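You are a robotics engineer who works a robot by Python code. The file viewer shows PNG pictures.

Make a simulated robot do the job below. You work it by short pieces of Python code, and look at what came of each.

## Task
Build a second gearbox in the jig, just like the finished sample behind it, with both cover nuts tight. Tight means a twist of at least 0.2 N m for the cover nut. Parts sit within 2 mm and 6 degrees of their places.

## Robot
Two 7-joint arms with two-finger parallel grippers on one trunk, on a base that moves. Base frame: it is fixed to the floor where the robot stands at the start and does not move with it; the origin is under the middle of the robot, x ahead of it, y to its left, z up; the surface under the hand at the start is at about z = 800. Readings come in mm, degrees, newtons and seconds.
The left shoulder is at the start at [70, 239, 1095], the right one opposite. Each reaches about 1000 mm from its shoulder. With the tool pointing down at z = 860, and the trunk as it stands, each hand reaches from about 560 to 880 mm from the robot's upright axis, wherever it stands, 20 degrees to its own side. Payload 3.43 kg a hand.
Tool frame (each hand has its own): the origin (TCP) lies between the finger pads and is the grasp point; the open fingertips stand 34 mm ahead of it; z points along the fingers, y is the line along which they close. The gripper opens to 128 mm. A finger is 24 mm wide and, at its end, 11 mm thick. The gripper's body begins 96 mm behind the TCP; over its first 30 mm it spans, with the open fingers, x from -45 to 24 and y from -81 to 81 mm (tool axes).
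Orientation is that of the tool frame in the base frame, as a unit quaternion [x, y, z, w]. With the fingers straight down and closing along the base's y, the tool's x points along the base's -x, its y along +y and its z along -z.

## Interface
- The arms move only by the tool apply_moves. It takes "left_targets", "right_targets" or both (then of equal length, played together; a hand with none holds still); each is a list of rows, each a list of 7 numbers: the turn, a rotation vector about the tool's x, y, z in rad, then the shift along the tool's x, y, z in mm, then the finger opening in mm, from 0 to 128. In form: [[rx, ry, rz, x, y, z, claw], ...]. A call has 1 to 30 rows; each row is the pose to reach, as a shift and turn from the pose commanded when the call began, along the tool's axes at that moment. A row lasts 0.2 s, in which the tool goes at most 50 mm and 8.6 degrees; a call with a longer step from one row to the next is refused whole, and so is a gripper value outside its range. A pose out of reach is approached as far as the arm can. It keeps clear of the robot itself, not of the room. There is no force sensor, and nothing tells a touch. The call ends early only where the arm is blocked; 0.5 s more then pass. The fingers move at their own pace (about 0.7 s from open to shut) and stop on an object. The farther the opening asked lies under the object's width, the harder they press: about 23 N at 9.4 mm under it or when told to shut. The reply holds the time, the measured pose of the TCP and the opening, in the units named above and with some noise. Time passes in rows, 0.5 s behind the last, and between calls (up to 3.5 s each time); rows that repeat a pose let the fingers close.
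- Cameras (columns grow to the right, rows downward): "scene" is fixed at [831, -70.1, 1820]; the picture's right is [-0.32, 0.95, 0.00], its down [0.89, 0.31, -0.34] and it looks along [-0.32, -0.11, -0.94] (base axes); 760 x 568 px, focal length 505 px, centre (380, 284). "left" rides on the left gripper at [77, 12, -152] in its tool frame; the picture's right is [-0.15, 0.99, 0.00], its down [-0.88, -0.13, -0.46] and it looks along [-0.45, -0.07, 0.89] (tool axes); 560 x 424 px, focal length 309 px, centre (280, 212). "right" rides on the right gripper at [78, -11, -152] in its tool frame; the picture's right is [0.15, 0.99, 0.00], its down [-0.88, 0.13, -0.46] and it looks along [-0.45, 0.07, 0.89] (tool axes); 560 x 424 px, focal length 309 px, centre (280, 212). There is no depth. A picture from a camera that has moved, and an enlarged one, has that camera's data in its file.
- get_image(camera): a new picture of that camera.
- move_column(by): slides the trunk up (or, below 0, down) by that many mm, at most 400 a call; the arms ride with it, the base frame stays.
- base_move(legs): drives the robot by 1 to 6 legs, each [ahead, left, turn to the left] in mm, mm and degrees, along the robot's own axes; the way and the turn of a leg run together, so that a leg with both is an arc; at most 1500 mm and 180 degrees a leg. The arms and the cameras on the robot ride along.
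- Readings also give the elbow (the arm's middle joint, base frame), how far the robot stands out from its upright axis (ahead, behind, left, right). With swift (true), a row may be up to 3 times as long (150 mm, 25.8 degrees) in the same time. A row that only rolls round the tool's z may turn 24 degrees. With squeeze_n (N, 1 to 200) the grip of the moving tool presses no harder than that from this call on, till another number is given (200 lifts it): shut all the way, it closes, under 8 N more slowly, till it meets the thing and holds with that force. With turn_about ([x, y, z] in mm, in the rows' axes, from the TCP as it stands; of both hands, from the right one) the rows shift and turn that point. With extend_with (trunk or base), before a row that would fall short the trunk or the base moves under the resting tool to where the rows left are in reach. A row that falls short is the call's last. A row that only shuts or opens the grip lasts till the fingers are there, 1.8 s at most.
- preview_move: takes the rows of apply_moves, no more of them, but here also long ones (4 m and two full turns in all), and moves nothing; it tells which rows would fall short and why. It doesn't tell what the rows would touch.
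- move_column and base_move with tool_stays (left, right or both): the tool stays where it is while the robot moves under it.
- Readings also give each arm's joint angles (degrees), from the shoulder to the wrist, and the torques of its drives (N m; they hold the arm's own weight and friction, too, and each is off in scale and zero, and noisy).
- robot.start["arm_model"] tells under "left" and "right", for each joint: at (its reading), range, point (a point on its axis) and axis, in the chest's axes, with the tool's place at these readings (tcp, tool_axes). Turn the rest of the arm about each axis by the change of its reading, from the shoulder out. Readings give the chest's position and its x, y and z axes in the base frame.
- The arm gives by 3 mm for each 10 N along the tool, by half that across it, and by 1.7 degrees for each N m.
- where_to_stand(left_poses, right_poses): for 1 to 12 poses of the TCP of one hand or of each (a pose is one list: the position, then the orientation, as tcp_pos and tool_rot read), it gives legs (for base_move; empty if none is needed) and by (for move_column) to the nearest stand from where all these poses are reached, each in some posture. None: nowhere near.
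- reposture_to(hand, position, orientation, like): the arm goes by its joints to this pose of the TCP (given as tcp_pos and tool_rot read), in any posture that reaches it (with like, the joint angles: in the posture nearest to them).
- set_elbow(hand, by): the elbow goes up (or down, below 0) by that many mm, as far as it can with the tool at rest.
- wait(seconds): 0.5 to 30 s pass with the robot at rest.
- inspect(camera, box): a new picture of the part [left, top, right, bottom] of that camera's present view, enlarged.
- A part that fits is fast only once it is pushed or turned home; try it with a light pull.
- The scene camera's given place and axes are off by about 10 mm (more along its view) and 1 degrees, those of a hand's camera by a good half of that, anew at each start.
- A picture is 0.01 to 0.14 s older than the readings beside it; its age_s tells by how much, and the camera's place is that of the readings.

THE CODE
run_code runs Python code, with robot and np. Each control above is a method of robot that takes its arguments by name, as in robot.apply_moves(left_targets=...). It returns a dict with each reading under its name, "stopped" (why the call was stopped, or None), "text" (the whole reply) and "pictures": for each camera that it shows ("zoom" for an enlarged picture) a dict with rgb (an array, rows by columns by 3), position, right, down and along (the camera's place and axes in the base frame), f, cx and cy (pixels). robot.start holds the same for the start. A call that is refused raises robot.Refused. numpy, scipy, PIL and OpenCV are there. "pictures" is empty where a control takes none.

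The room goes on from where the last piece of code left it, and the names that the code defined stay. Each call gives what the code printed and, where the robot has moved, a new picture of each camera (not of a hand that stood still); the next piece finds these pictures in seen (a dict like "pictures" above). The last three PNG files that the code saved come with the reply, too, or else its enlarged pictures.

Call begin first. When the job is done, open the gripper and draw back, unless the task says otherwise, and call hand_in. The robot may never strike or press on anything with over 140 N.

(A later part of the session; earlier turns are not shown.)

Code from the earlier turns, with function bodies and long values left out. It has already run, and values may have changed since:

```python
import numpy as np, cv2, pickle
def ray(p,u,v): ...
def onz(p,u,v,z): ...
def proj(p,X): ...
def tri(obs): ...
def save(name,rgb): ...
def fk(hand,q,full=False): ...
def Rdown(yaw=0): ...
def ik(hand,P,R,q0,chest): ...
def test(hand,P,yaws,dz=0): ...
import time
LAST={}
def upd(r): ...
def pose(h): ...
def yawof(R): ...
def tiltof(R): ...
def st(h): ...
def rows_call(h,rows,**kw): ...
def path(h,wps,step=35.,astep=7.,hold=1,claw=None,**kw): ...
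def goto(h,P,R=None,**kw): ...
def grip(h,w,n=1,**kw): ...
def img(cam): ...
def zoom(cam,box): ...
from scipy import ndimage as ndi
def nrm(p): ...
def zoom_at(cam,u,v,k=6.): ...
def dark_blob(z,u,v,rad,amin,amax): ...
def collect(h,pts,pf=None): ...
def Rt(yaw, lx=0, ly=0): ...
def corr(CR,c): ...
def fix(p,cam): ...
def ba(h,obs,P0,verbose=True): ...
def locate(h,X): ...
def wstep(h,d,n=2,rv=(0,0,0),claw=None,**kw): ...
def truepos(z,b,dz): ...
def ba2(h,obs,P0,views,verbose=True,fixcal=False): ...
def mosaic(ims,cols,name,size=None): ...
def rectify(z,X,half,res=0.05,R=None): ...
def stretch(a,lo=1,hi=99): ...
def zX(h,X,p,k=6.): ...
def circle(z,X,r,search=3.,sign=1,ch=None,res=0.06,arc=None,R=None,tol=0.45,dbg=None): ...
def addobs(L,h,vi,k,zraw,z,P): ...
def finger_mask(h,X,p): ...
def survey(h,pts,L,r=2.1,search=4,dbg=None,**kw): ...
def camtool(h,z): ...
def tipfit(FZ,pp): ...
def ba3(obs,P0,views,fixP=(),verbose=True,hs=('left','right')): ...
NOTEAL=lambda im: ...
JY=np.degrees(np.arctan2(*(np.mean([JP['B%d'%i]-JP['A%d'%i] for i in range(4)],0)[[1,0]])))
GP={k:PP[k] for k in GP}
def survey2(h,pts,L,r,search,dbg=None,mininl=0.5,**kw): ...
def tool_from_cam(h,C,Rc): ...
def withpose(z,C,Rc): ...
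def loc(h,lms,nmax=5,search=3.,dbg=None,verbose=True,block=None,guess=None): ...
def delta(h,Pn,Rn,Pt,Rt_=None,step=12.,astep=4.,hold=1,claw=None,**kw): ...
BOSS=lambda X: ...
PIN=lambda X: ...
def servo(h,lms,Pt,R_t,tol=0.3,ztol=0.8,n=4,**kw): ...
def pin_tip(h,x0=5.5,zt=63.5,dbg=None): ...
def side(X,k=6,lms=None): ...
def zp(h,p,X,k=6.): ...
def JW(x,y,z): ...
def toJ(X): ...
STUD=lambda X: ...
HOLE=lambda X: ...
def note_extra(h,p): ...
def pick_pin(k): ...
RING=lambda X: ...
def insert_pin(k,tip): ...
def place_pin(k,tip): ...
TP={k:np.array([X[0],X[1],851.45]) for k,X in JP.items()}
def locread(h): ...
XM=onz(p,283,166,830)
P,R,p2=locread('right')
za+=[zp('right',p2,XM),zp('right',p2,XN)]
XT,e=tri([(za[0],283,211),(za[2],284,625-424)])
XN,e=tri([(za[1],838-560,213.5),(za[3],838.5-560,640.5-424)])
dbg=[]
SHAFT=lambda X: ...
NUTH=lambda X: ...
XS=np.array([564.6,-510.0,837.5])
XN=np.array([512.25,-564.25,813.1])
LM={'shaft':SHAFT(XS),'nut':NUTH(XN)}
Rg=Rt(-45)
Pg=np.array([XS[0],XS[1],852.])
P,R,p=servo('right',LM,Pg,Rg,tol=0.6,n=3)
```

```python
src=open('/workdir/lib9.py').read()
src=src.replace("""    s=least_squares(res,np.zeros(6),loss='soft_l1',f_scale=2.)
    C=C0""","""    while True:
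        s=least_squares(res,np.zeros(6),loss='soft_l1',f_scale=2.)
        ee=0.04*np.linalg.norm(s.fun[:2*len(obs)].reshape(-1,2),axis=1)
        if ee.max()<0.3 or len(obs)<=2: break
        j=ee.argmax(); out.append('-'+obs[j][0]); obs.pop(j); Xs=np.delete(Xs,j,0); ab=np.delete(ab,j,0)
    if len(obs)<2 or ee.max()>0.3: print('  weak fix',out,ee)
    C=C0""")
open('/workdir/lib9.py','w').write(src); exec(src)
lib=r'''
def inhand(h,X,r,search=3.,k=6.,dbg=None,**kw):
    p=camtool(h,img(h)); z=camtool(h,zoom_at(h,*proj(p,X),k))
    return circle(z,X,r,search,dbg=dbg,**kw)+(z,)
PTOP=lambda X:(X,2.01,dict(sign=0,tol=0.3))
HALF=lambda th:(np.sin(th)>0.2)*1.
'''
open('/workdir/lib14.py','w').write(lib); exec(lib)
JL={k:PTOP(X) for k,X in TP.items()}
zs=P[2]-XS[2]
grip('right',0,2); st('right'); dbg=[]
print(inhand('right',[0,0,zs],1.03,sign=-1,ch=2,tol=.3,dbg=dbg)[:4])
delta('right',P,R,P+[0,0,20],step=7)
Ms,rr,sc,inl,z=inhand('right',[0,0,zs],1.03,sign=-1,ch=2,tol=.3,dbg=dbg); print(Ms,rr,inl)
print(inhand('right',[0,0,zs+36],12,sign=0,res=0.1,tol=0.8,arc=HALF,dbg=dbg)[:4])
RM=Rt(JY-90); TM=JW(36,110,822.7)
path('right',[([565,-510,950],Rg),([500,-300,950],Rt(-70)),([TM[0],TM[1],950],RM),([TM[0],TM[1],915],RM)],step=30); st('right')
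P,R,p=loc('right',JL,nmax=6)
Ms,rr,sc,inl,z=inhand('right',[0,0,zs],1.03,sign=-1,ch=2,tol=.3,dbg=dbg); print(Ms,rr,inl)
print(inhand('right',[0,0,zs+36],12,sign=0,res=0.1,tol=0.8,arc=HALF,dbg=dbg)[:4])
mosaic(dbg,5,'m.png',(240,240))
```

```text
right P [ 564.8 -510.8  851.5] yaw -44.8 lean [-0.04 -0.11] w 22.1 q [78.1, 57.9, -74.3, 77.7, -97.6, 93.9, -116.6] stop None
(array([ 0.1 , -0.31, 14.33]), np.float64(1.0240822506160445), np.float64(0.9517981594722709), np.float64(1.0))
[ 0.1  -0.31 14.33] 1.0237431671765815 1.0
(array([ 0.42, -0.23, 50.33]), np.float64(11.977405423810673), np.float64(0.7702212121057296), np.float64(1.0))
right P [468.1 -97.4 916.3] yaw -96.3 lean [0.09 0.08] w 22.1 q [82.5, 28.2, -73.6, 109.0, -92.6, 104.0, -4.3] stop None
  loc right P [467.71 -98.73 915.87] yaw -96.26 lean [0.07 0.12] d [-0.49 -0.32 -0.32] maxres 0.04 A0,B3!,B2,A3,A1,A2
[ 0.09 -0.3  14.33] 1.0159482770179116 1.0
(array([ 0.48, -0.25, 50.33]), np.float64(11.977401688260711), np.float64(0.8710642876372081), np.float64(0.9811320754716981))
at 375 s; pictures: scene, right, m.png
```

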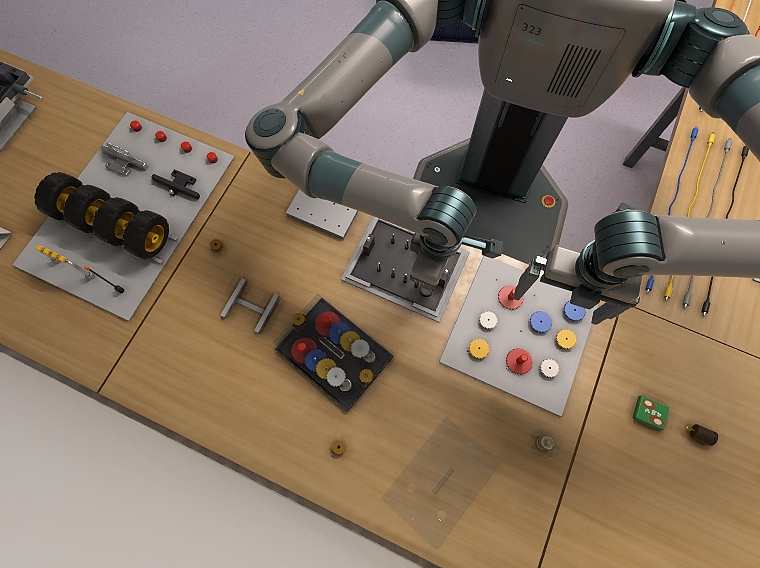

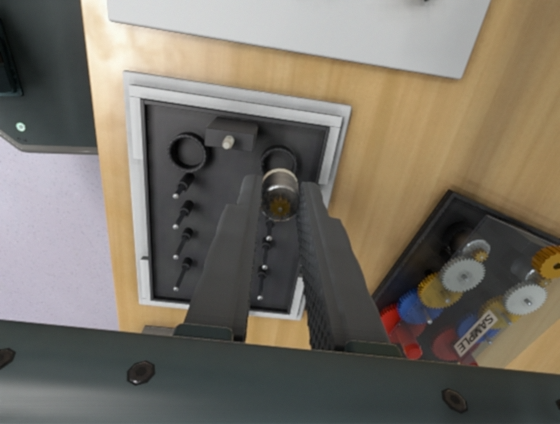

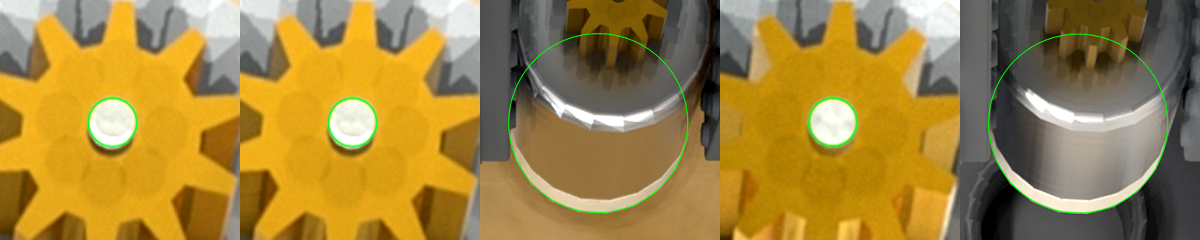

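```python
JLb={k:v for k,v in JL.items() if k not in('B3',)}
tip=np.array([0.25,-0.27,52.])
Ph=TM-RM@tip
delta('right',P,R,Ph+[0,0,8],RM,step=8)
P,R,p=servo('right',JLb,Ph+[0,0,3],RM,tol=0.5,ztol=1.5,nmax=4,verbose=False)
e=P+R@tip-TM; print(e); ims=[zp('right',p,TM,4)['rgb']]
delta('right',P,R,P+[-e[0]*.4,-e[1]*.4,-4-e[2]],step=1.5)
P,R,p=loc('right',JLb,nmax=4,verbose=False); e=P+R@tip-TM; print(e,LAST['right_joint torques']); ims.append(zp('right',p,TM,4)['rgb'])
mosaic([stretch(i,0.5,98) for i in ims],2,'m.png')
```

```text
servo err [-0.11 -0.11  0.1 ] [-0.15  0.07 -0.03]
[0.17 0.24 2.9 ]
[-0.05  0.63 -2.53] [18.19, 0.32, 11.41, 0.9, -0.45, -0.66, 0.07]
at 378 s; pictures: scene, right, m.png
```

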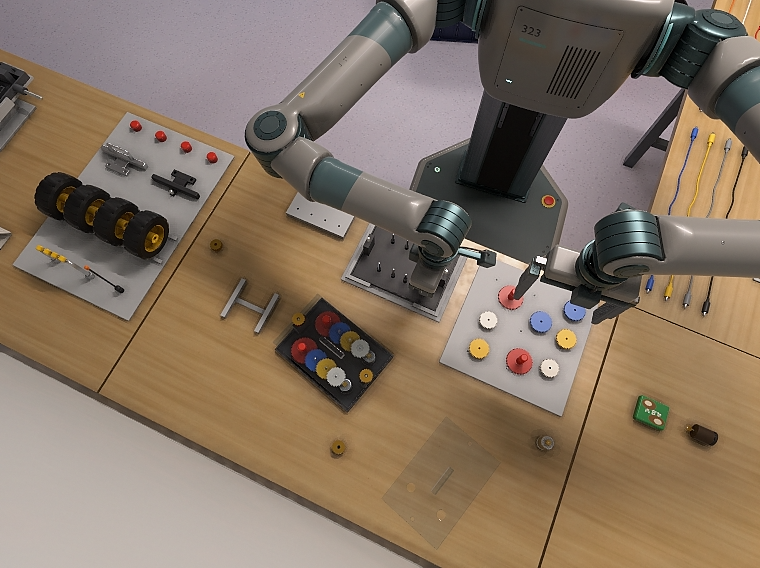

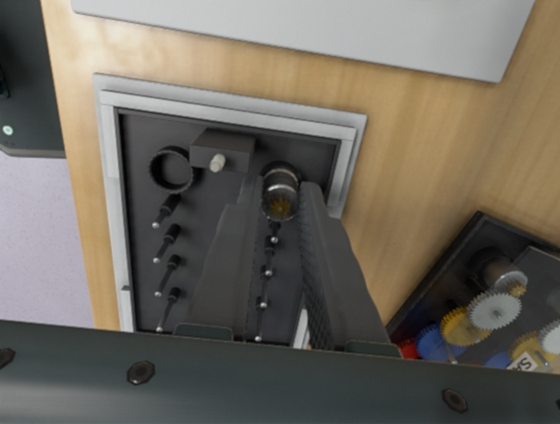

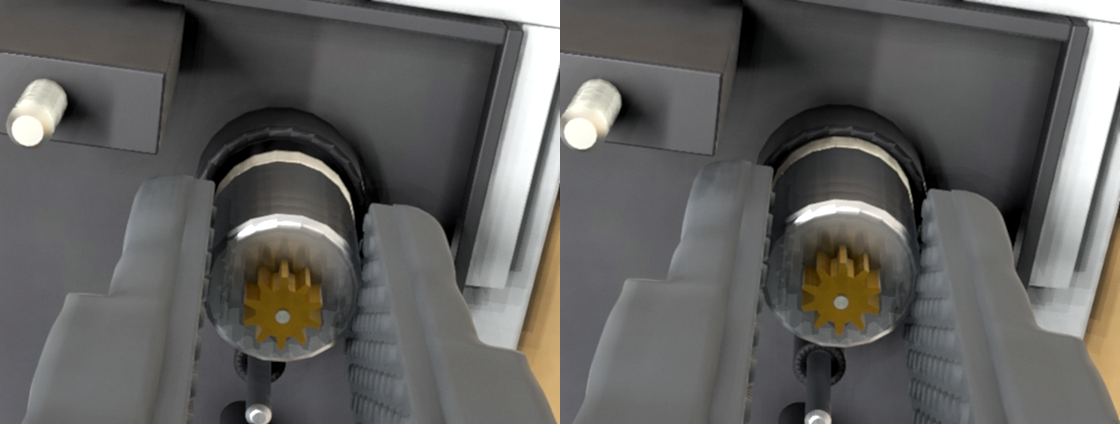

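```python
def descend(h,lms,tip,T,steps,stop=3.5,gain=0.5,nmax=4,P=None,R=None):
    if P is None: P,R,p=loc(h,lms,nmax=nmax,verbose=False)
    z0=P[2]; c=0; e=P+R@tip-T
    for dz in steps:
        delta(h,P,R,P+[-e[0]*gain,-e[1]*gain,dz],step=1.5); c+=dz
        P,R,p=loc(h,lms,nmax=nmax,verbose=False); e=P+R@tip-T
        print('cmd %.1f lag %.2f'%(c,P[2]-z0-c),'tip',e,'z %.2f'%(T[2]+e[2]),'lean',tiltof(R),LAST[h+'_joint torques'][:4])
        if P[2]-z0-c>stop: break
    return P,R,p,P[2]-z0-c
P,R,p,lag=descend('right',JLb,tip,TM,[-2.5,-3,-3,-2,-2,-2],stop=3.,P=P,R=R)
z=zp('right',p,TM,4); print(inhand('right',[0,0,zs],1.03,sign=-1,ch=2,tol=.3)[:4]); save('m.png',stretch(z['rgb'],.5,98))
```

```text
cmd -2.5 lag -0.94 tip [ 0.25  0.16 -5.97] z 816.73 lean [0.14 0.13] [18.41, 2.09, 12.14, 1.41]
cmd -5.5 lag -1.14 tip [ 0.16 -0.3  -9.17] z 813.53 lean [0.08 0.08] [18.45, 2.31, 12.0, 1.11]
cmd -8.5 lag -1.22 tip [  0.07  -0.66 -12.25] z 810.45 lean [0.08 0.15] [18.42, 2.41, 12.22, 1.05]
cmd -10.5 lag 0.42 tip [  0.44  -0.15 -12.61] z 810.09 lean [0.09 0.13] [16.8, 2.37, 10.65, 1.13]
cmd -12.5 lag 2.27 tip [  0.4   -0.2  -12.76] z 809.94 lean [0.2 0.1] [14.79, 2.39, 8.43, 1.28]
cmd -14.5 lag 4.16 tip [  0.32  -0.18 -12.87] z 809.83 lean [0.14 0.01] [14.21, 0.64, 5.76, 1.17]
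(array([ 0.1 , -0.27, 14.33]), np.float64(1.0152047490339993), np.float64(0.9725076580805382), np.float64(1.0))
at 383 s; pictures: scene, right, m.png
```

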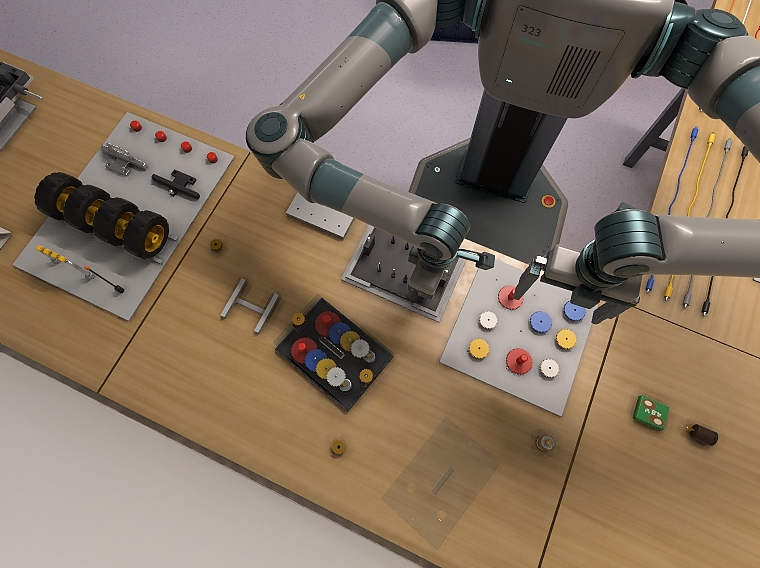

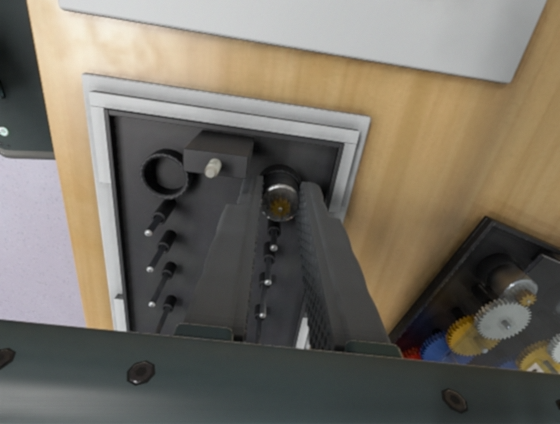

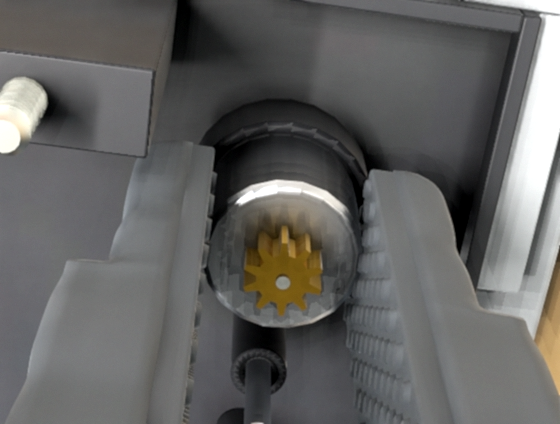

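```python
P,R,p,lag=descend('right',JLb,tip,TM,[4,1.5,1.5,1.5],stop=99,P=P,R=R,gain=0)
```

```text
cmd 4.0 lag -3.84 tip [  0.22   0.01 -12.71] z 809.99 lean [-0.15 -0.03] [17.0, 0.53, 10.53, 1.16]
cmd 5.5 lag -5.24 tip [ -0.25   0.49 -12.61] z 810.09 lean [-0.27  0.01] [18.55, 2.34, 12.44, 1.55]
cmd 7.0 lag -5.82 tip [ -0.19   0.22 -11.69] z 811.01 lean [-0.22  0.04] [18.69, 2.0, 12.89, 1.18]
cmd 8.5 lag -6.34 tip [ -0.07  -0.14 -10.71] z 811.99 lean [-0.22  0.01] [18.99, 2.27, 12.69, 1.4]
at 386 s; pictures: scene, 1689_zoom.png, 1690_zoom.png, 1691_zoom.png
```

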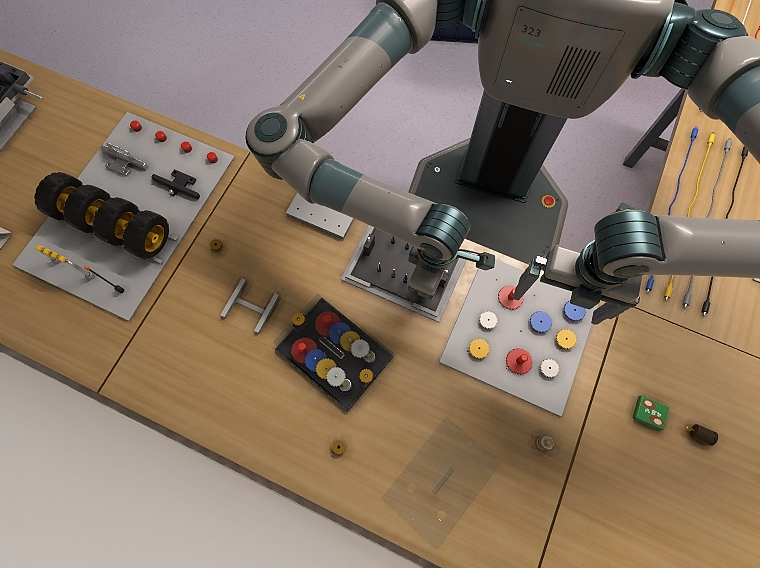

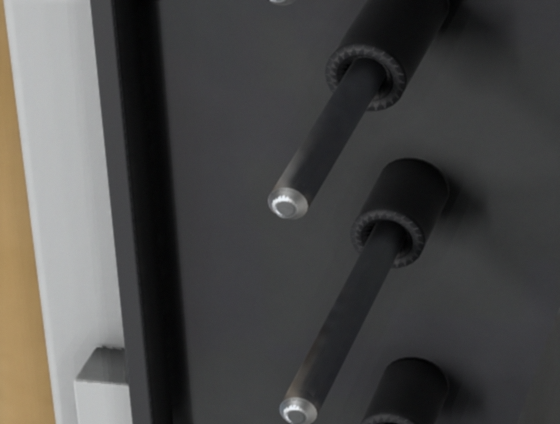

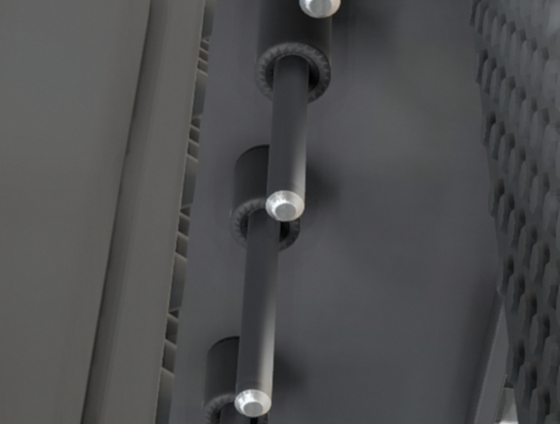

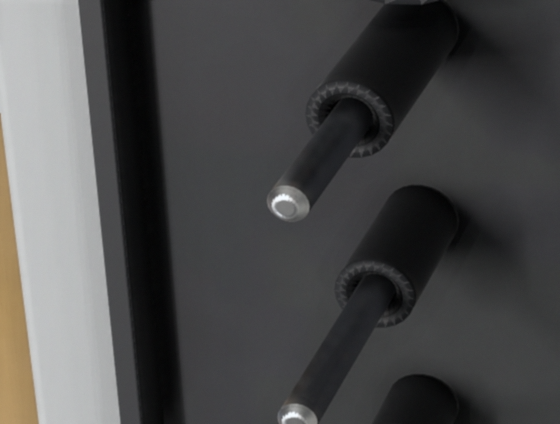

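```python
P,R,p,lag=descend('right',JLb,tip,TM,[-4,-3,-3],stop=99,P=P,R=R,gain=0)
print(inhand('right',[0,0,zs],1.03,sign=-1,ch=2,tol=.3)[:4])
P,R,p,lag=descend('right',JLb,tip,TM,[6,2,1.5,1.5],stop=99,P=P,R=R,gain=0)
```

```text
cmd -4.0 lag 1.94 tip [ -0.1   -0.52 -12.77] z 809.93 lean [-0.26  0.03] [17.13, 2.4, 10.86, 1.42]
cmd -7.0 lag 5.01 tip [ -0.19  -0.38 -12.7 ] z 810.00 lean [ 0.09 -0.04] [15.12, 1.25, 8.21, 1.51]
cmd -10.0 lag 7.95 tip [ -0.22  -0.22 -12.76] z 809.94 lean [ 0.01 -0.08] [12.87, -0.16, 5.88, 0.66]
(array([ 0.12, -0.26, 14.33]), np.float64(1.0190128888892886), np.float64(0.973645763509968), np.float64(1.0))
cmd 6.0 lag -5.96 tip [ -0.08  -0.07 -12.71] z 809.99 lean [-0.21  0.12] [17.78, 2.57, 11.3, 1.32]
cmd 8.0 lag -7.79 tip [ -0.06  -0.29 -12.54] z 810.16 lean [-0.2   0.09] [18.8, 1.31, 11.95, 1.38]
cmd 9.5 lag -7.69 tip [ -0.38  -0.08 -10.95] z 811.75 lean [-0.26 -0.16] [18.92, 0.95, 12.74, 1.33]
cmd 11.0 lag -7.04 tip [-0.39  0.   -8.79] z 813.91 lean [-0.22 -0.01] [18.92, 2.11, 12.58, 1.51]
at 391 s; pictures: scene, 1727_zoom.png, 1728_zoom.png, 1729_zoom.png
```

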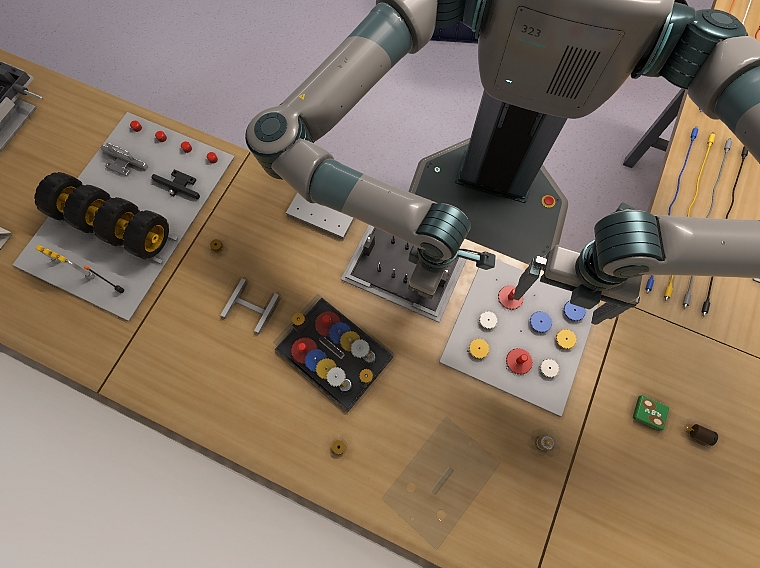

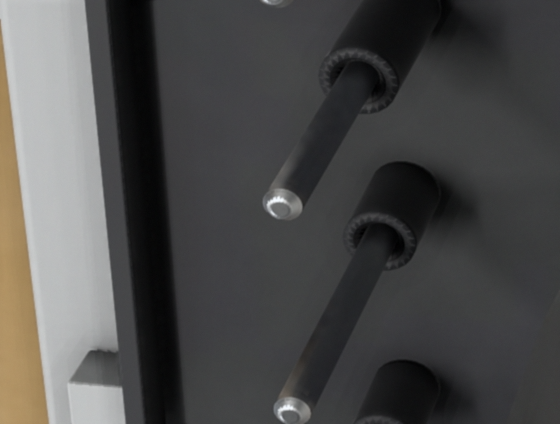

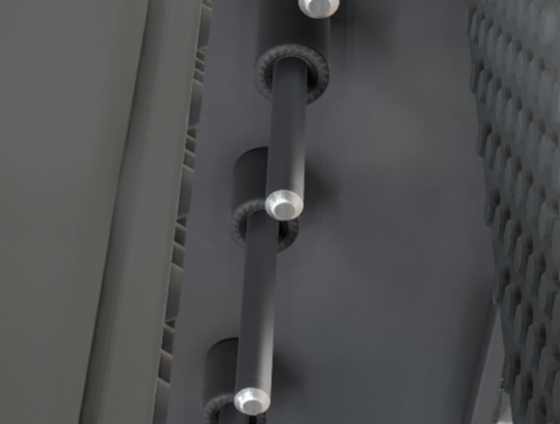

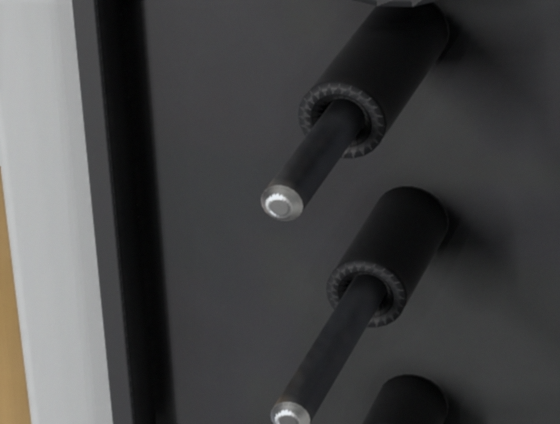

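```python
P,R,p,lag=descend('right',JLb,tip,TM,[-3,-2],stop=99,P=P,R=R,gain=0.5)
grip('right',32,2)
delta('right',P,R,P+[0,0,45],step=10)
obs=[]
for Pq,Rq in [(None,None),([440,-130,925],Rt(-10))]:
    if Pq is not None: goto('right',Pq,Rq,claw=100,hold=2)
    P,R,p=loc('right',JL,nmax=5); X=JW(36,110,848.2); z=zp('right',p,X); Q,rr,sc,inl=circle(z,X,1.03,2.5,sign=-1,ch=2,tol=.3); obs.append((z,*proj(z,Q))); print(toJ(Q),rr,inl)
X_,e=tri(obs); print('shaft',toJ(X_),e); JL['MB']=SHAFT(X_)
path('right',[([440,-250,980],Rt(-10)),([420,-420,1000],Rt(-10))]); st('right')
pr=robot.where_to_stand(left_poses=[[690,200,852,0,1,0,0],[690,200,950,0,1,0,0]]); print(pr['text'])
path('left',[([690,200,960],Rt(30)),([690,200,925],Rt(30))]); st('left')
```

```text
cmd -3.0 lag 0.52 tip [ -0.32  -0.49 -11.28] z 811.42 lean [-0.28 -0.04] [18.25, 2.42, 12.13, 1.21]
cmd -5.0 lag 1.09 tip [ -0.37  -0.39 -12.7 ] z 810.00 lean [-0.15 -0.08] [17.8, 0.58, 11.05, 1.65]
  loc right P [466.89 -98.25 905.37] yaw -96.32 lean [-0.17  0.04] d [-0.12 -0.74 -0.01] maxres 0.06 A2,B1,B3,A3,B2
[ 35.68 109.58 848.2 ] 1.02168512631866 1.0
  loc right P [ 440.51 -132.98  924.09] yaw -10.15 lean [-0.18  0.05] d [-0.49 -0.75  0.59] maxres 0.07 A0,B3,A3,B1,A1
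[ 35.82 109.75 848.2 ] 1.0233072805192027 1.0
shaft [ 35.67 109.69 848.51] [np.float64(0.010104273776466334), np.float64(0.010104273776460265)]
right P [ 419.7 -420.   999.6] yaw -10.2 lean [-0.1   0.12] w 100.5 q [97.7, 68.5, -78.8, 112.2, -80.3, 105.7, -124.4] stop None
legs: [[150.0, 0.0, 0.0]]
by: 0.0
left P [687.4 199.  925.3] yaw 29.9 lean [0.05 0.25] w 128.1 q [97.7, 21.4, -97.5, 56.6, -81.7, 90.0, -115.2] stop None
at 403 s; pictures: scene, right, left, 1755_zoom.png, 1756_zoom.png, 1757_zoom.png
```

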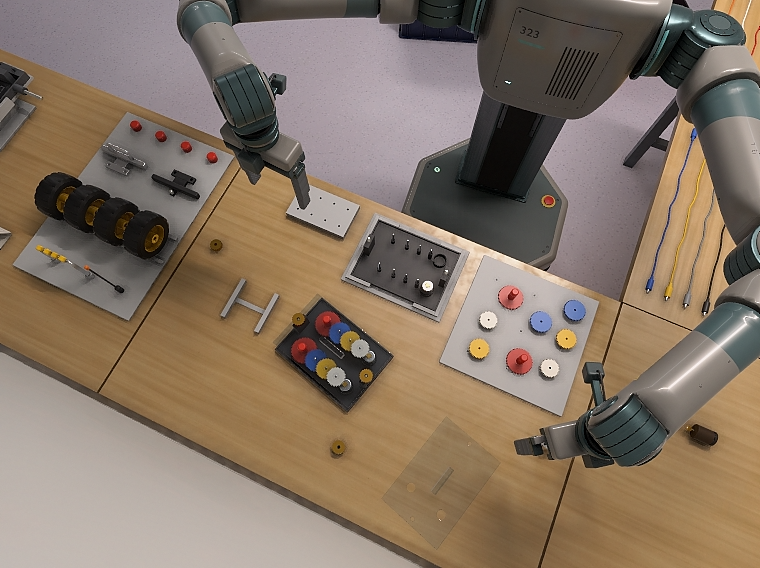

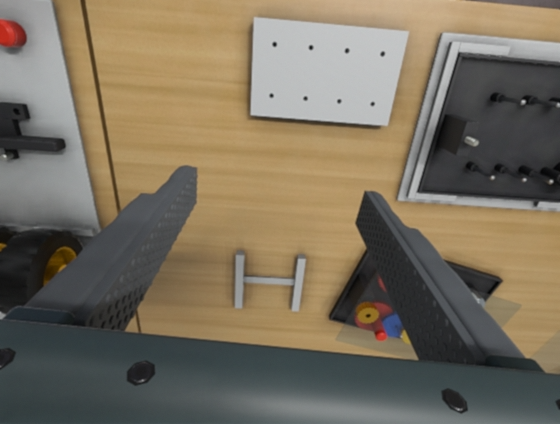

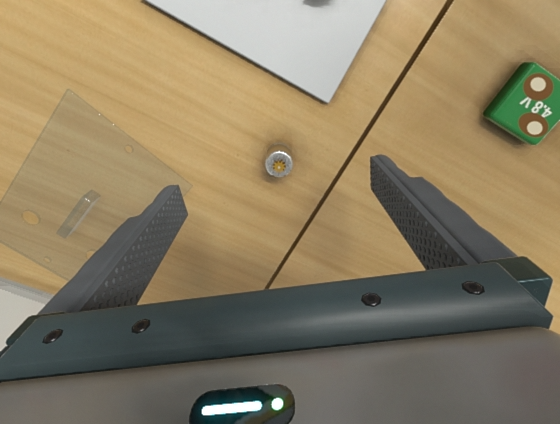

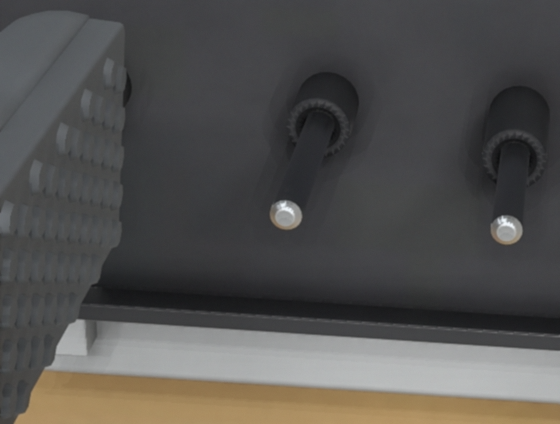

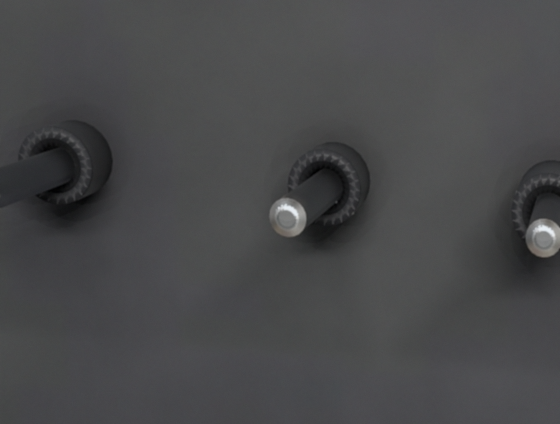

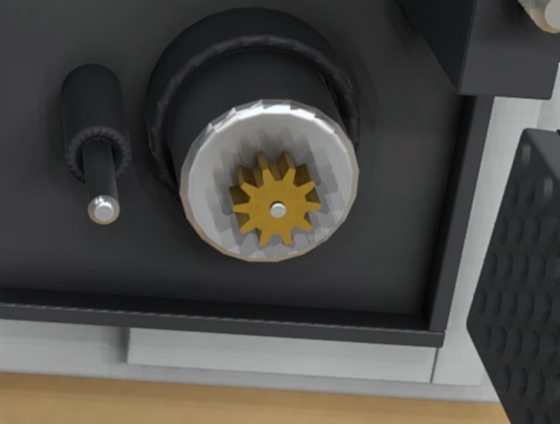

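```python
P,R,p=locread('left'); X=onz(p,279,166,838.4); z=zp('left',p,X); XS,rr,sc,inl=circle(z,X,1.03,3,sign=-1,ch=2,tol=.3); print(XS,rr,inl)
Rg=Rt(45); Pg=np.array([XS[0],XS[1],852.])
path('left',[(Pg+[0,0,35],Rg)],claw=40)
def see_pt(h,X,r,search=3,**kw):
    P,R,p=locread(h); z=zp(h,p,X); Q,rr,sc,inl=circle(z,X,r,search,**kw); return P,R,p,Q,inl,z
for i in range(4):
    P,R,p,Q,inl,z=see_pt('left',XS,1.03,sign=-1,ch=2,tol=.3); e=np.r_[Q[:2],852]-P; print(P,Q,inl,e)
    if i>0 and np.linalg.norm(e[:2])<0.6 and abs(e[2])<1.2: break
    delta('left',P,R,P+e,Rg,step=8)
z=zp('left',p,XS,3)
```

```text
[690.1  203.92 838.4 ] 1.0050326529820233 1.0
[692.83 207.23 885.38] [691.21 204.14 838.4 ] 1.0 [ -1.62  -3.09 -33.38]
[691.13 202.77 851.74] [689.4  203.95 838.4 ] 1.0 [-1.73  1.18  0.26]
[689.94 204.47 851.54] [689.87 203.99 838.4 ] 1.0 [-0.07 -0.49  0.46]
at 407 s; pictures: scene, left, 1769_zoom.png, 1772_zoom.png, 1773_zoom.png
```

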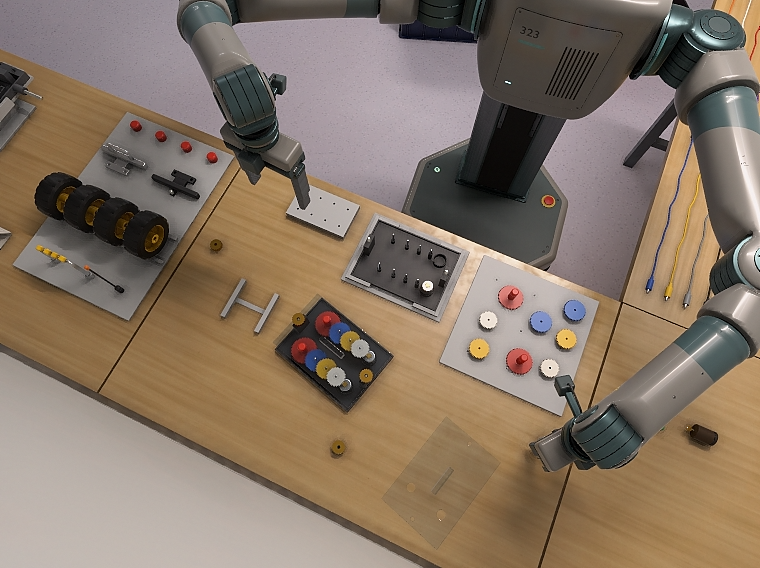

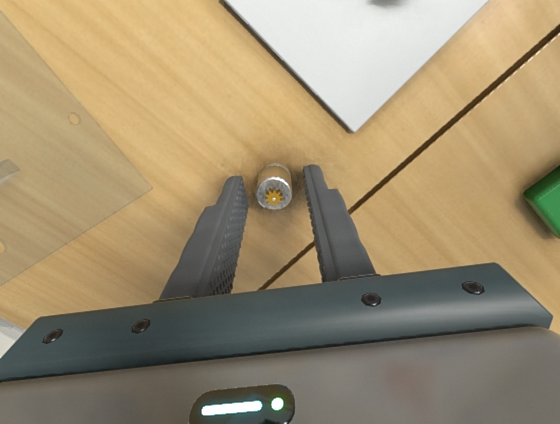

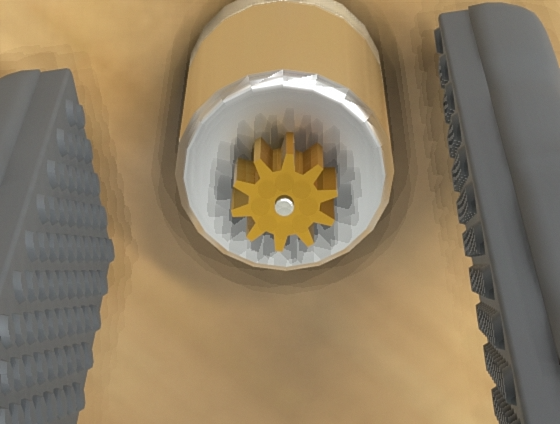

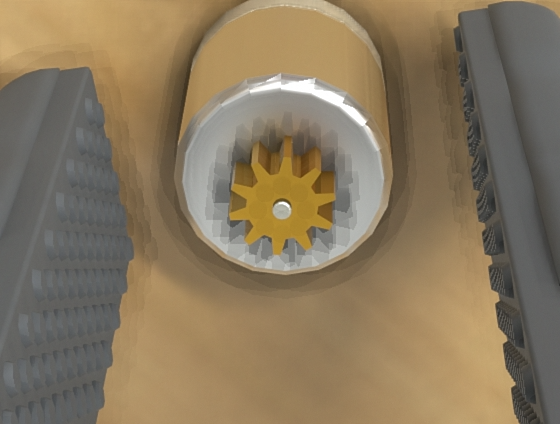

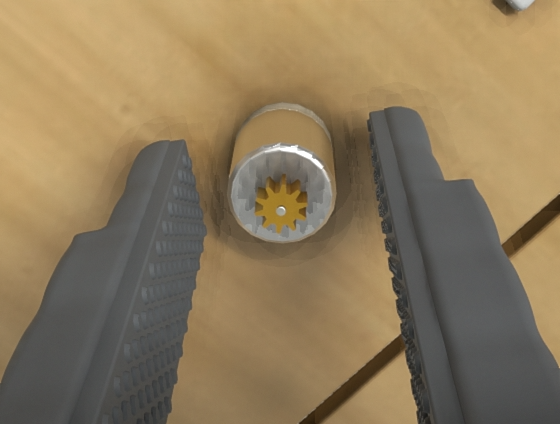

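```python
zs=851.65-838.4
grip('left',0,2); st('left'); dbg=[]
delta('left',P,R,P+[0,0,20],step=7)
Ms,rr,sc,inl,z=inhand('left',[0,0,zs],1.03,sign=-1,ch=2,tol=.3,dbg=dbg); print(Ms,rr,inl)
print(inhand('left',[0,0,zs+36.7],12,sign=0,res=0.1,tol=0.8,arc=HALF,dbg=dbg)[:4])
RL=Rt(JY+90); TM=JW(-36,110,822.7)
path('left',[([690,204,950],Rg),([TM[0],TM[1],950],RL),([TM[0],TM[1],915],RL)],step=30); st('left')
P,R,p=loc('left',JL,nmax=6)
Ms,rr,sc,inl,z=inhand('left',[0,0,zs],1.03,sign=-1,ch=2,tol=.3,dbg=dbg); print(Ms,rr,inl)
Mb=inhand('left',[0,0,zs+36.7],12,sign=0,res=0.1,tol=0.8,arc=HALF,dbg=dbg); print(Mb[:4])
mosaic(dbg,4,'m.png',(240,240))
```

```text
left P [689.1 204.1 851.5] yaw 44.6 lean [-0.32 -0.13] w 22.5 q [92.3, 21.7, -98.7, 56.5, -83.7, 84.5, -101.1] stop None
[ 0.16  0.28 13.25] 1.002933051593162 1.0
(array([-0.17,  0.26, 49.95]), np.float64(11.953109862981098), np.float64(0.7145499708835347), np.float64(0.9433962264150944))
left P [395.9 -90.6 914.6] yaw 83.8 lean [-0.24  0.09] w 22.5 q [104.2, 5.0, -99.1, 103.8, -77.9, 79.2, 0.3] stop None
  loc left P [395.72 -90.98 915.07] yaw 83.76 lean [-0.18  0.12] d [-0.49 -0.39  0.32] maxres 0.08 A1,MB,B0,A3,B2,B1
[ 0.17  0.28 13.25] 0.9991762130742671 1.0
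(array([-0.07,  0.32, 49.95]), np.float64(11.921616238251959), np.float64(0.748116553575157), np.float64(0.8490566037735849))
at 413 s; pictures: scene, left, m.png
```

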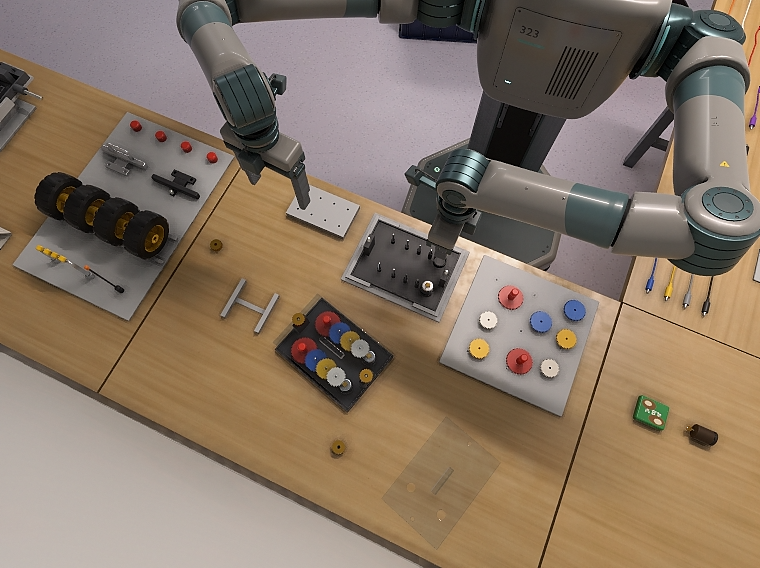

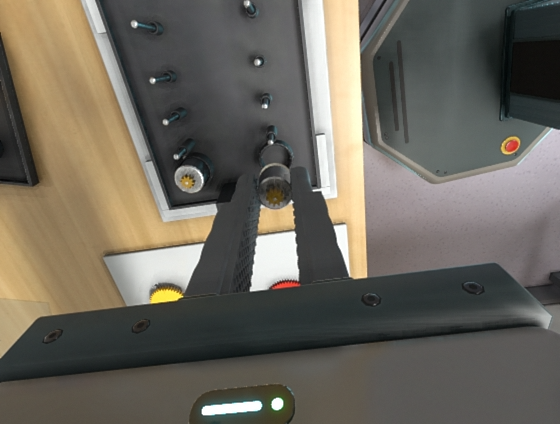

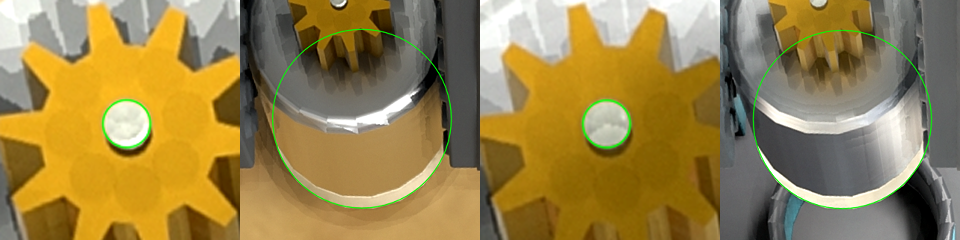

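```python
tip=np.array([0.,0.29,zs+38.5]); JLb={k:v for k,v in JL.items() if k!='A3'}
Ph=TM-RL@tip
delta('left',P,R,Ph+[0,0,8],RL,step=8)
P,R,p=servo('left',JLb,Ph+[0,0,2.5],RL,tol=0.45,ztol=1.5,nmax=4,verbose=False)
e=P+R@tip-TM; print(e); assert np.linalg.norm(e[:2])<0.9
P,R,p,lag=descend('left',JLb,tip,TM,[-4,-3,-3,-3,-2,-2,-2],stop=3.,P=P,R=R)
z=zp('left',p,TM,4); print(inhand('left',[0,0,zs],1.03,sign=-1,ch=2,tol=.3)[:4]); save('m.png',stretch(z['rgb'],.5,98))
```

```text
servo err [0.1  0.2  0.19] [ 0.16 -0.2  -0.06]
[-0.29 -0.35  2.31]
cmd -4.0 lag 0.23 tip [ 0.18  0.11 -1.46] z 821.24 lean [-0.17 -0.18] [25.62, 1.84, 10.26, -3.12]
cmd -7.0 lag 1.32 tip [ 0.29 -0.14 -3.38] z 819.32 lean [-0.16 -0.22] [26.36, 1.68, 10.53, -4.58]
cmd -10.0 lag 1.02 tip [-0.17 -0.63 -6.67] z 816.03 lean [-0.25 -0.13] [26.41, 0.02, 10.49, -4.25]
cmd -13.0 lag 1.53 tip [ 0.06  0.03 -9.16] z 813.54 lean [-0.1 -0.2] [26.72, 1.75, 9.3, -4.15]
cmd -15.0 lag 1.33 tip [ -0.23   0.2  -11.37] z 811.33 lean [-0.23 -0.32] [26.44, 3.14, 9.41, -4.08]
cmd -17.0 lag 2.81 tip [ -0.28   0.23 -11.88] z 810.82 lean [-0.22 -0.22] [25.03, 1.23, 8.76, -4.48]
cmd -19.0 lag 4.75 tip [ -0.26   0.17 -11.94] z 810.76 lean [-0.25 -0.25] [22.73, 1.06, 7.15, -4.26]
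(array([ 0.17,  0.29, 13.25]), np.float64(1.001469259941869), np.float64(0.8837459447996866), np.float64(1.0))
at 422 s; pictures: scene, left, m.png
```

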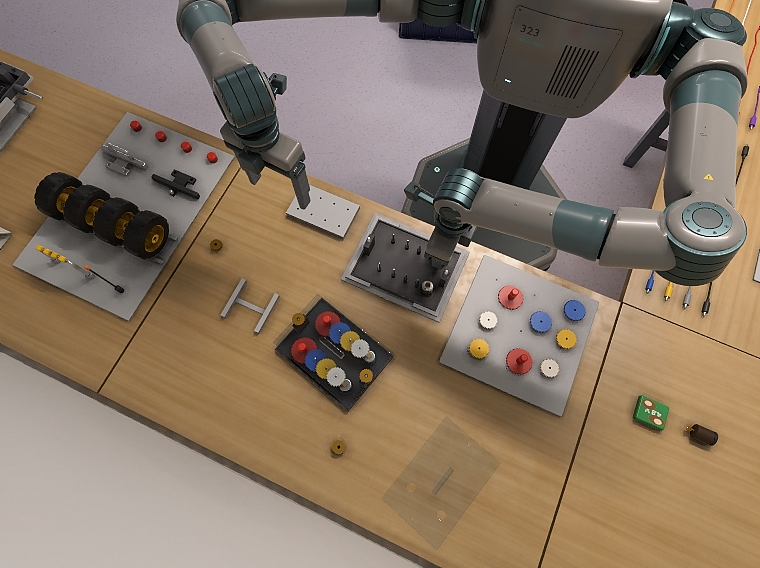

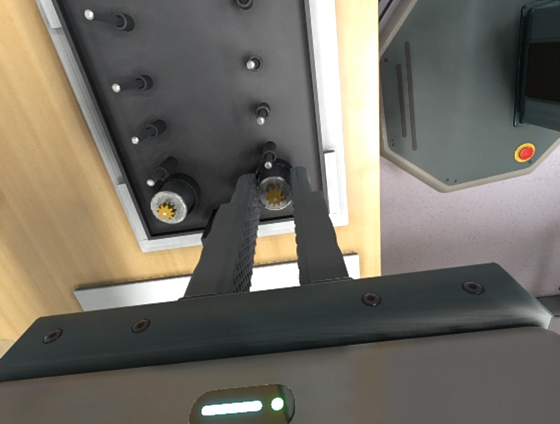

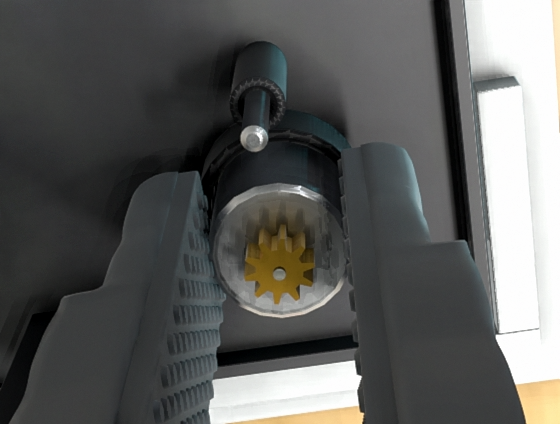

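```python
delta('left',P,R,P+[0,0,3],step=2)
grip('left',32,2)
delta('left',P,R,P+[0,0,45],step=10)
obs=[]
for Pq,Rq in [(None,None),([440,-120,925],Rt(0))]:
    if Pq is not None: goto('left',Pq,Rq,claw=100,hold=2)
    P,R,p=loc('left',JL,nmax=5); X=JW(-36,110,848.5); z=zp('left',p,X); Q,rr,sc,inl=circle(z,X,1.03,2.5,sign=-1,ch=2,tol=.3); obs.append((z,*proj(z,Q))); print(toJ(Q),rr,inl)
X_,e=tri(obs); print('shaft',toJ(X_),e); JL['MA']=SHAFT(X_)
GH=lambda X:(X,2.2,dict(sign=1,ch=lambda im:im.max(2),tol=0.35))
GL={k:GH(X) for k,X in GP.items()}
path('left',[([450,0,940],Rt(0)),([500,100,930],Rt(0))],claw=128)
P,R,p=loc('left',GL,nmax=6)
RX={'red1':np.array([425,75,845.]),'red2':np.array([555,120,845.])}
za=[zp('left',p,X,4) for X in RX.values()]
goto('left',[490,120,930],Rt(110)); P,R,p=loc('left',GL,nmax=6)
za+=[zp('left',p,X,4) for X in RX.values()]
mosaic([z['rgb'] for z in za],2,'m.png')
```

```text
loc left P [395.57 -91.76 906.47] yaw 83.79 lean [-0.28 -0.05] d [-1.18 -1.    0.86] maxres 0.07 A1,MB,B0,A3,B2
[-35.5  110.27 848.5 ] 0.9919875484133561 1.0
  loc left P [ 437.23 -121.53  926.57] yaw -0.02 lean [0.06 0.23] d [-0.46 -0.68  0.92] maxres 0.07 A0,MB,B1,A3,A1
[-35.54 110.29 848.5 ] 0.971377762189621 0.9916666666666667
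shaft [-35.51 110.3  848.39] [np.float64(0.020272831682748307), np.float64(0.020272831682818678)]
  loc left P [500.35 100.41 930.34] yaw -0.10 lean [ 0.24 -0.24] d [-0.7  -0.13 -0.36] maxres 0.03 blue1,yel1,blue2,wh1,yel2
  loc left P [489.77 120.62 928.25] yaw 110.36 lean [-0.13  0.17] d [ 0.35 -0.88 -0.39] maxres 0.03 blue1,yel1,wh2,blue2,wh1,yel2
at 434 s; pictures: scene, left, m.png
```

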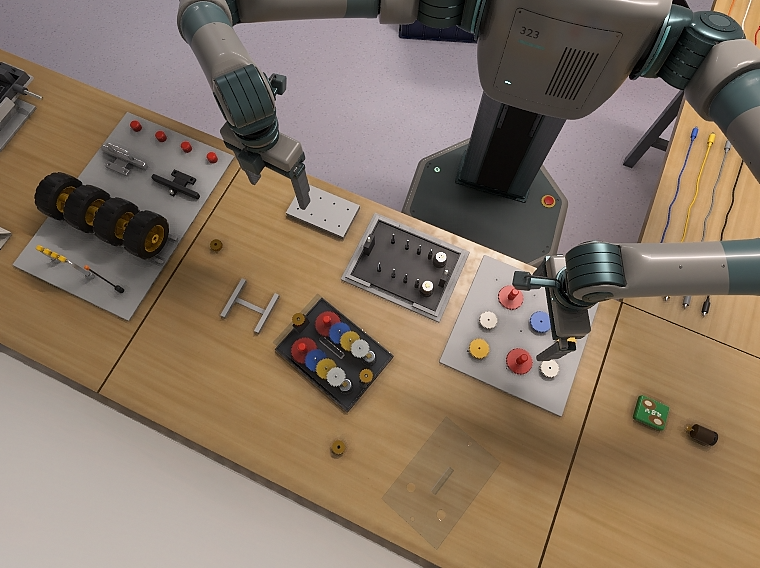

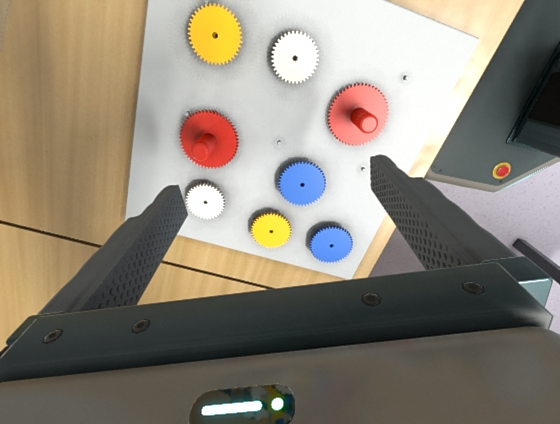

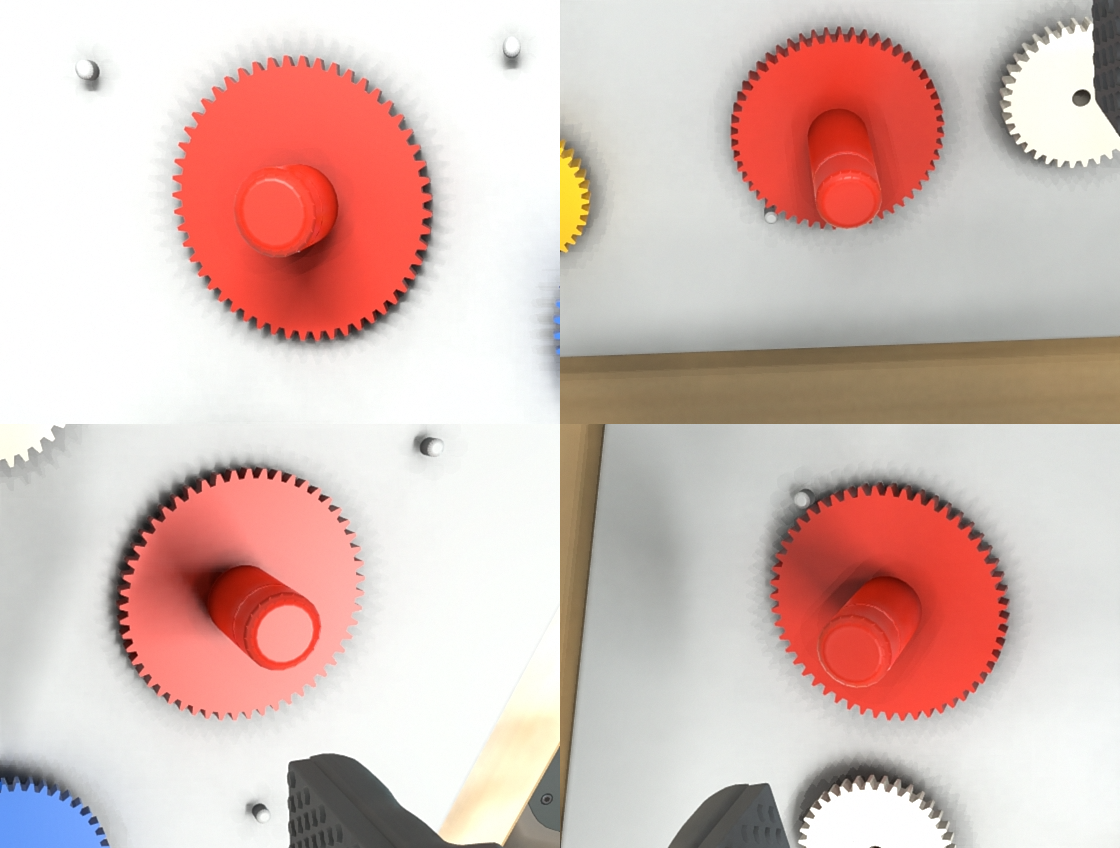

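```python
R1,e=tri([(za[0],274,212),(za[2],285,634-424)]); print(R1,e)
R2,e=tri([(za[1],848-560,200),(za[3],853-560,655-424)]); print(R2,e)
W1,e=tri([(za[0],302,198),(za[2],241,597-424)]); print(W1,e)
lib=r'''
from scipy.optimize import minimize
def tooth_mask(x,y,N,ph,soft=0.08):
    r=np.hypot(x,y); th=np.arctan2(y,x)-ph; rp=N/2
    a=abs((th*N/(2*np.pi)+0.5)%1-0.5)*2*np.pi/N*r
    hw=0.68-0.30*(r-rp)
    d=np.maximum(np.minimum(hw-a,rp+0.95-r),rp-1.25-r)
    return 1/(1+np.exp(-np.clip(d/soft,-30,30)))
def gearfit(z,X,N,search=1.5,valid=None,dbg=None,res=0.1,fixc=False,ctol=22.):
    """centre and tooth phase (rad, about +z of the picture's frame, from +x) of a gear's top face"""
    rp=N/2; half=rp+4+search; im=rectify(z,X,half,res).astype(float); n=im.shape[0]//2
    ims=ndi.gaussian_filter(im,(0.7,0.7,0))
    g=np.arange(-n,n+1)*res; A,B=np.meshgrid(g,g,indexing='ij'); r=np.hypot(A,B); th=np.arctan2(B,A)
    an=np.linspace(-np.pi,np.pi,73); ref=[]
    for a in an:
        rr=np.linspace(rp-4.2-search*.5,rp-2.4-search*.5,5); aa=a+np.linspace(-.06,.06,5)
        ii=(n+np.outer(rr,np.cos(aa))/res).round().astype(int); jj=(n+np.outer(rr,np.sin(aa))/res).round().astype(int)
        ref.append(np.median(ims[ii,jj].reshape(-1,3),0))
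    ref=np.array(ref); Rf=np.stack([np.interp(th,an,ref[:,c]) for c in range(3)],-1)
    M=np.exp(-0.5*(np.linalg.norm(ims-Rf,axis=2)/ctol)**2)
    sel=(r>rp-2-search*.5)&(r<rp+1.6+search*.5)
    if valid is not None: sel&=valid(A,B)
    a,b,m=A[sel],B[sel],M[sel]
    f=lambda x,s=0.08,k=1:np.mean((tooth_mask(a[::k]-x[0],b[::k]-x[1],N,x[2]/rp,s)-m[::k])**2)
    cs=[0] if fixc else np.arange(-search,search+.01,0.5)
    best=min(((f((dx,dy,p),0.25,9),dx,dy,p) for dx in cs for dy in cs for p in np.arange(0,np.pi,np.pi/6)))
    if fixc:
        s=minimize(lambda x:f((0,0,x[0]),0.1,2),[best[3]+1e-3],method='Nelder-Mead',options=dict(xatol=0.005,fatol=1e-5,initial_simplex=[[best[3]],[best[3]+.3]])); x=np.r_[0,0,s.x]
    else:
        x0=np.array(best[1:]); s=minimize(f,x0,args=(0.1,2),method='Nelder-Mead',options=dict(xatol=0.005,fatol=1e-5,initial_simplex=np.vstack([x0,x0+0.3*np.eye(3)]))); x=s.x
    if dbg is not None:
        o=im.astype(np.uint8).copy(); T=(tooth_mask(A-x[0],B-x[1],N,x[2]/rp)>0.5); E=T^ndi.binary_erosion(T); o[E&sel]=(0,255,0); dbg.append(o)
    return np.array(X,float)+[x[0],x[1],0],(x[2]/rp)%(2*np.pi/N),s.fun
'''
open('/workdir/lib15.py','w').write(lib); exec(lib)
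dbg=[]
for z,X in [(za[0],R1),(za[2],R1),(za[1],R2),(za[3],R2)]:
    t=time.time(); Q,ph,c=gearfit(z,[X[0],X[1],811],54,dbg=dbg); print(Q,np.degrees(ph),c,time.time()-t, circle(z,X,5.8,1.5,sign=0,res=0.08,ch=1))
mosaic(dbg,2,'m.png',(600,600))
```

```text
[424.74  74.2  846.86] [np.float64(0.016211723678058208), np.float64(0.01621172367798402)]
[551.48 122.42 846.94] [np.float64(0.38597690038639837), np.float64(0.38597690038636306)]
[423.95  73.86 806.67] [np.float64(0.22201382713443416), np.float64(0.2220138271345203)]
[425.59  74.99 811.  ] 2.820195521196506 0.2234444351293104 0.6982882022857666 (array([424.77,  74.14, 846.86]), np.float64(5.49890069217478), np.float64(0.48176467810742335), np.float64(1.0))
[423.81  74.22 811.  ] 0.8057930595195081 0.21189963935425188 0.41903257369995117 (array([424.17,  74.57, 846.86]), np.float64(6.014799550126017), np.float64(0.40925027097305733), np.float64(0.3666666666666667))
[552.34 121.55 811.  ] 3.045732662669589 0.22821011146513265 0.44179224967956543 (array([552.58, 122.27, 846.94]), np.float64(5.914918279376129), np.float64(0.3001928806439522), np.float64(0.5))
[551.17 121.49 811.  ] 0.6171175783267184 0.22062781618289026 0.6945550441741943 (array([552.19, 123.06, 846.94]), np.float64(5.923221823615893), np.float64(0.4007205288104677), np.float64(0.55))
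at 434 s; pictures: m.png
```

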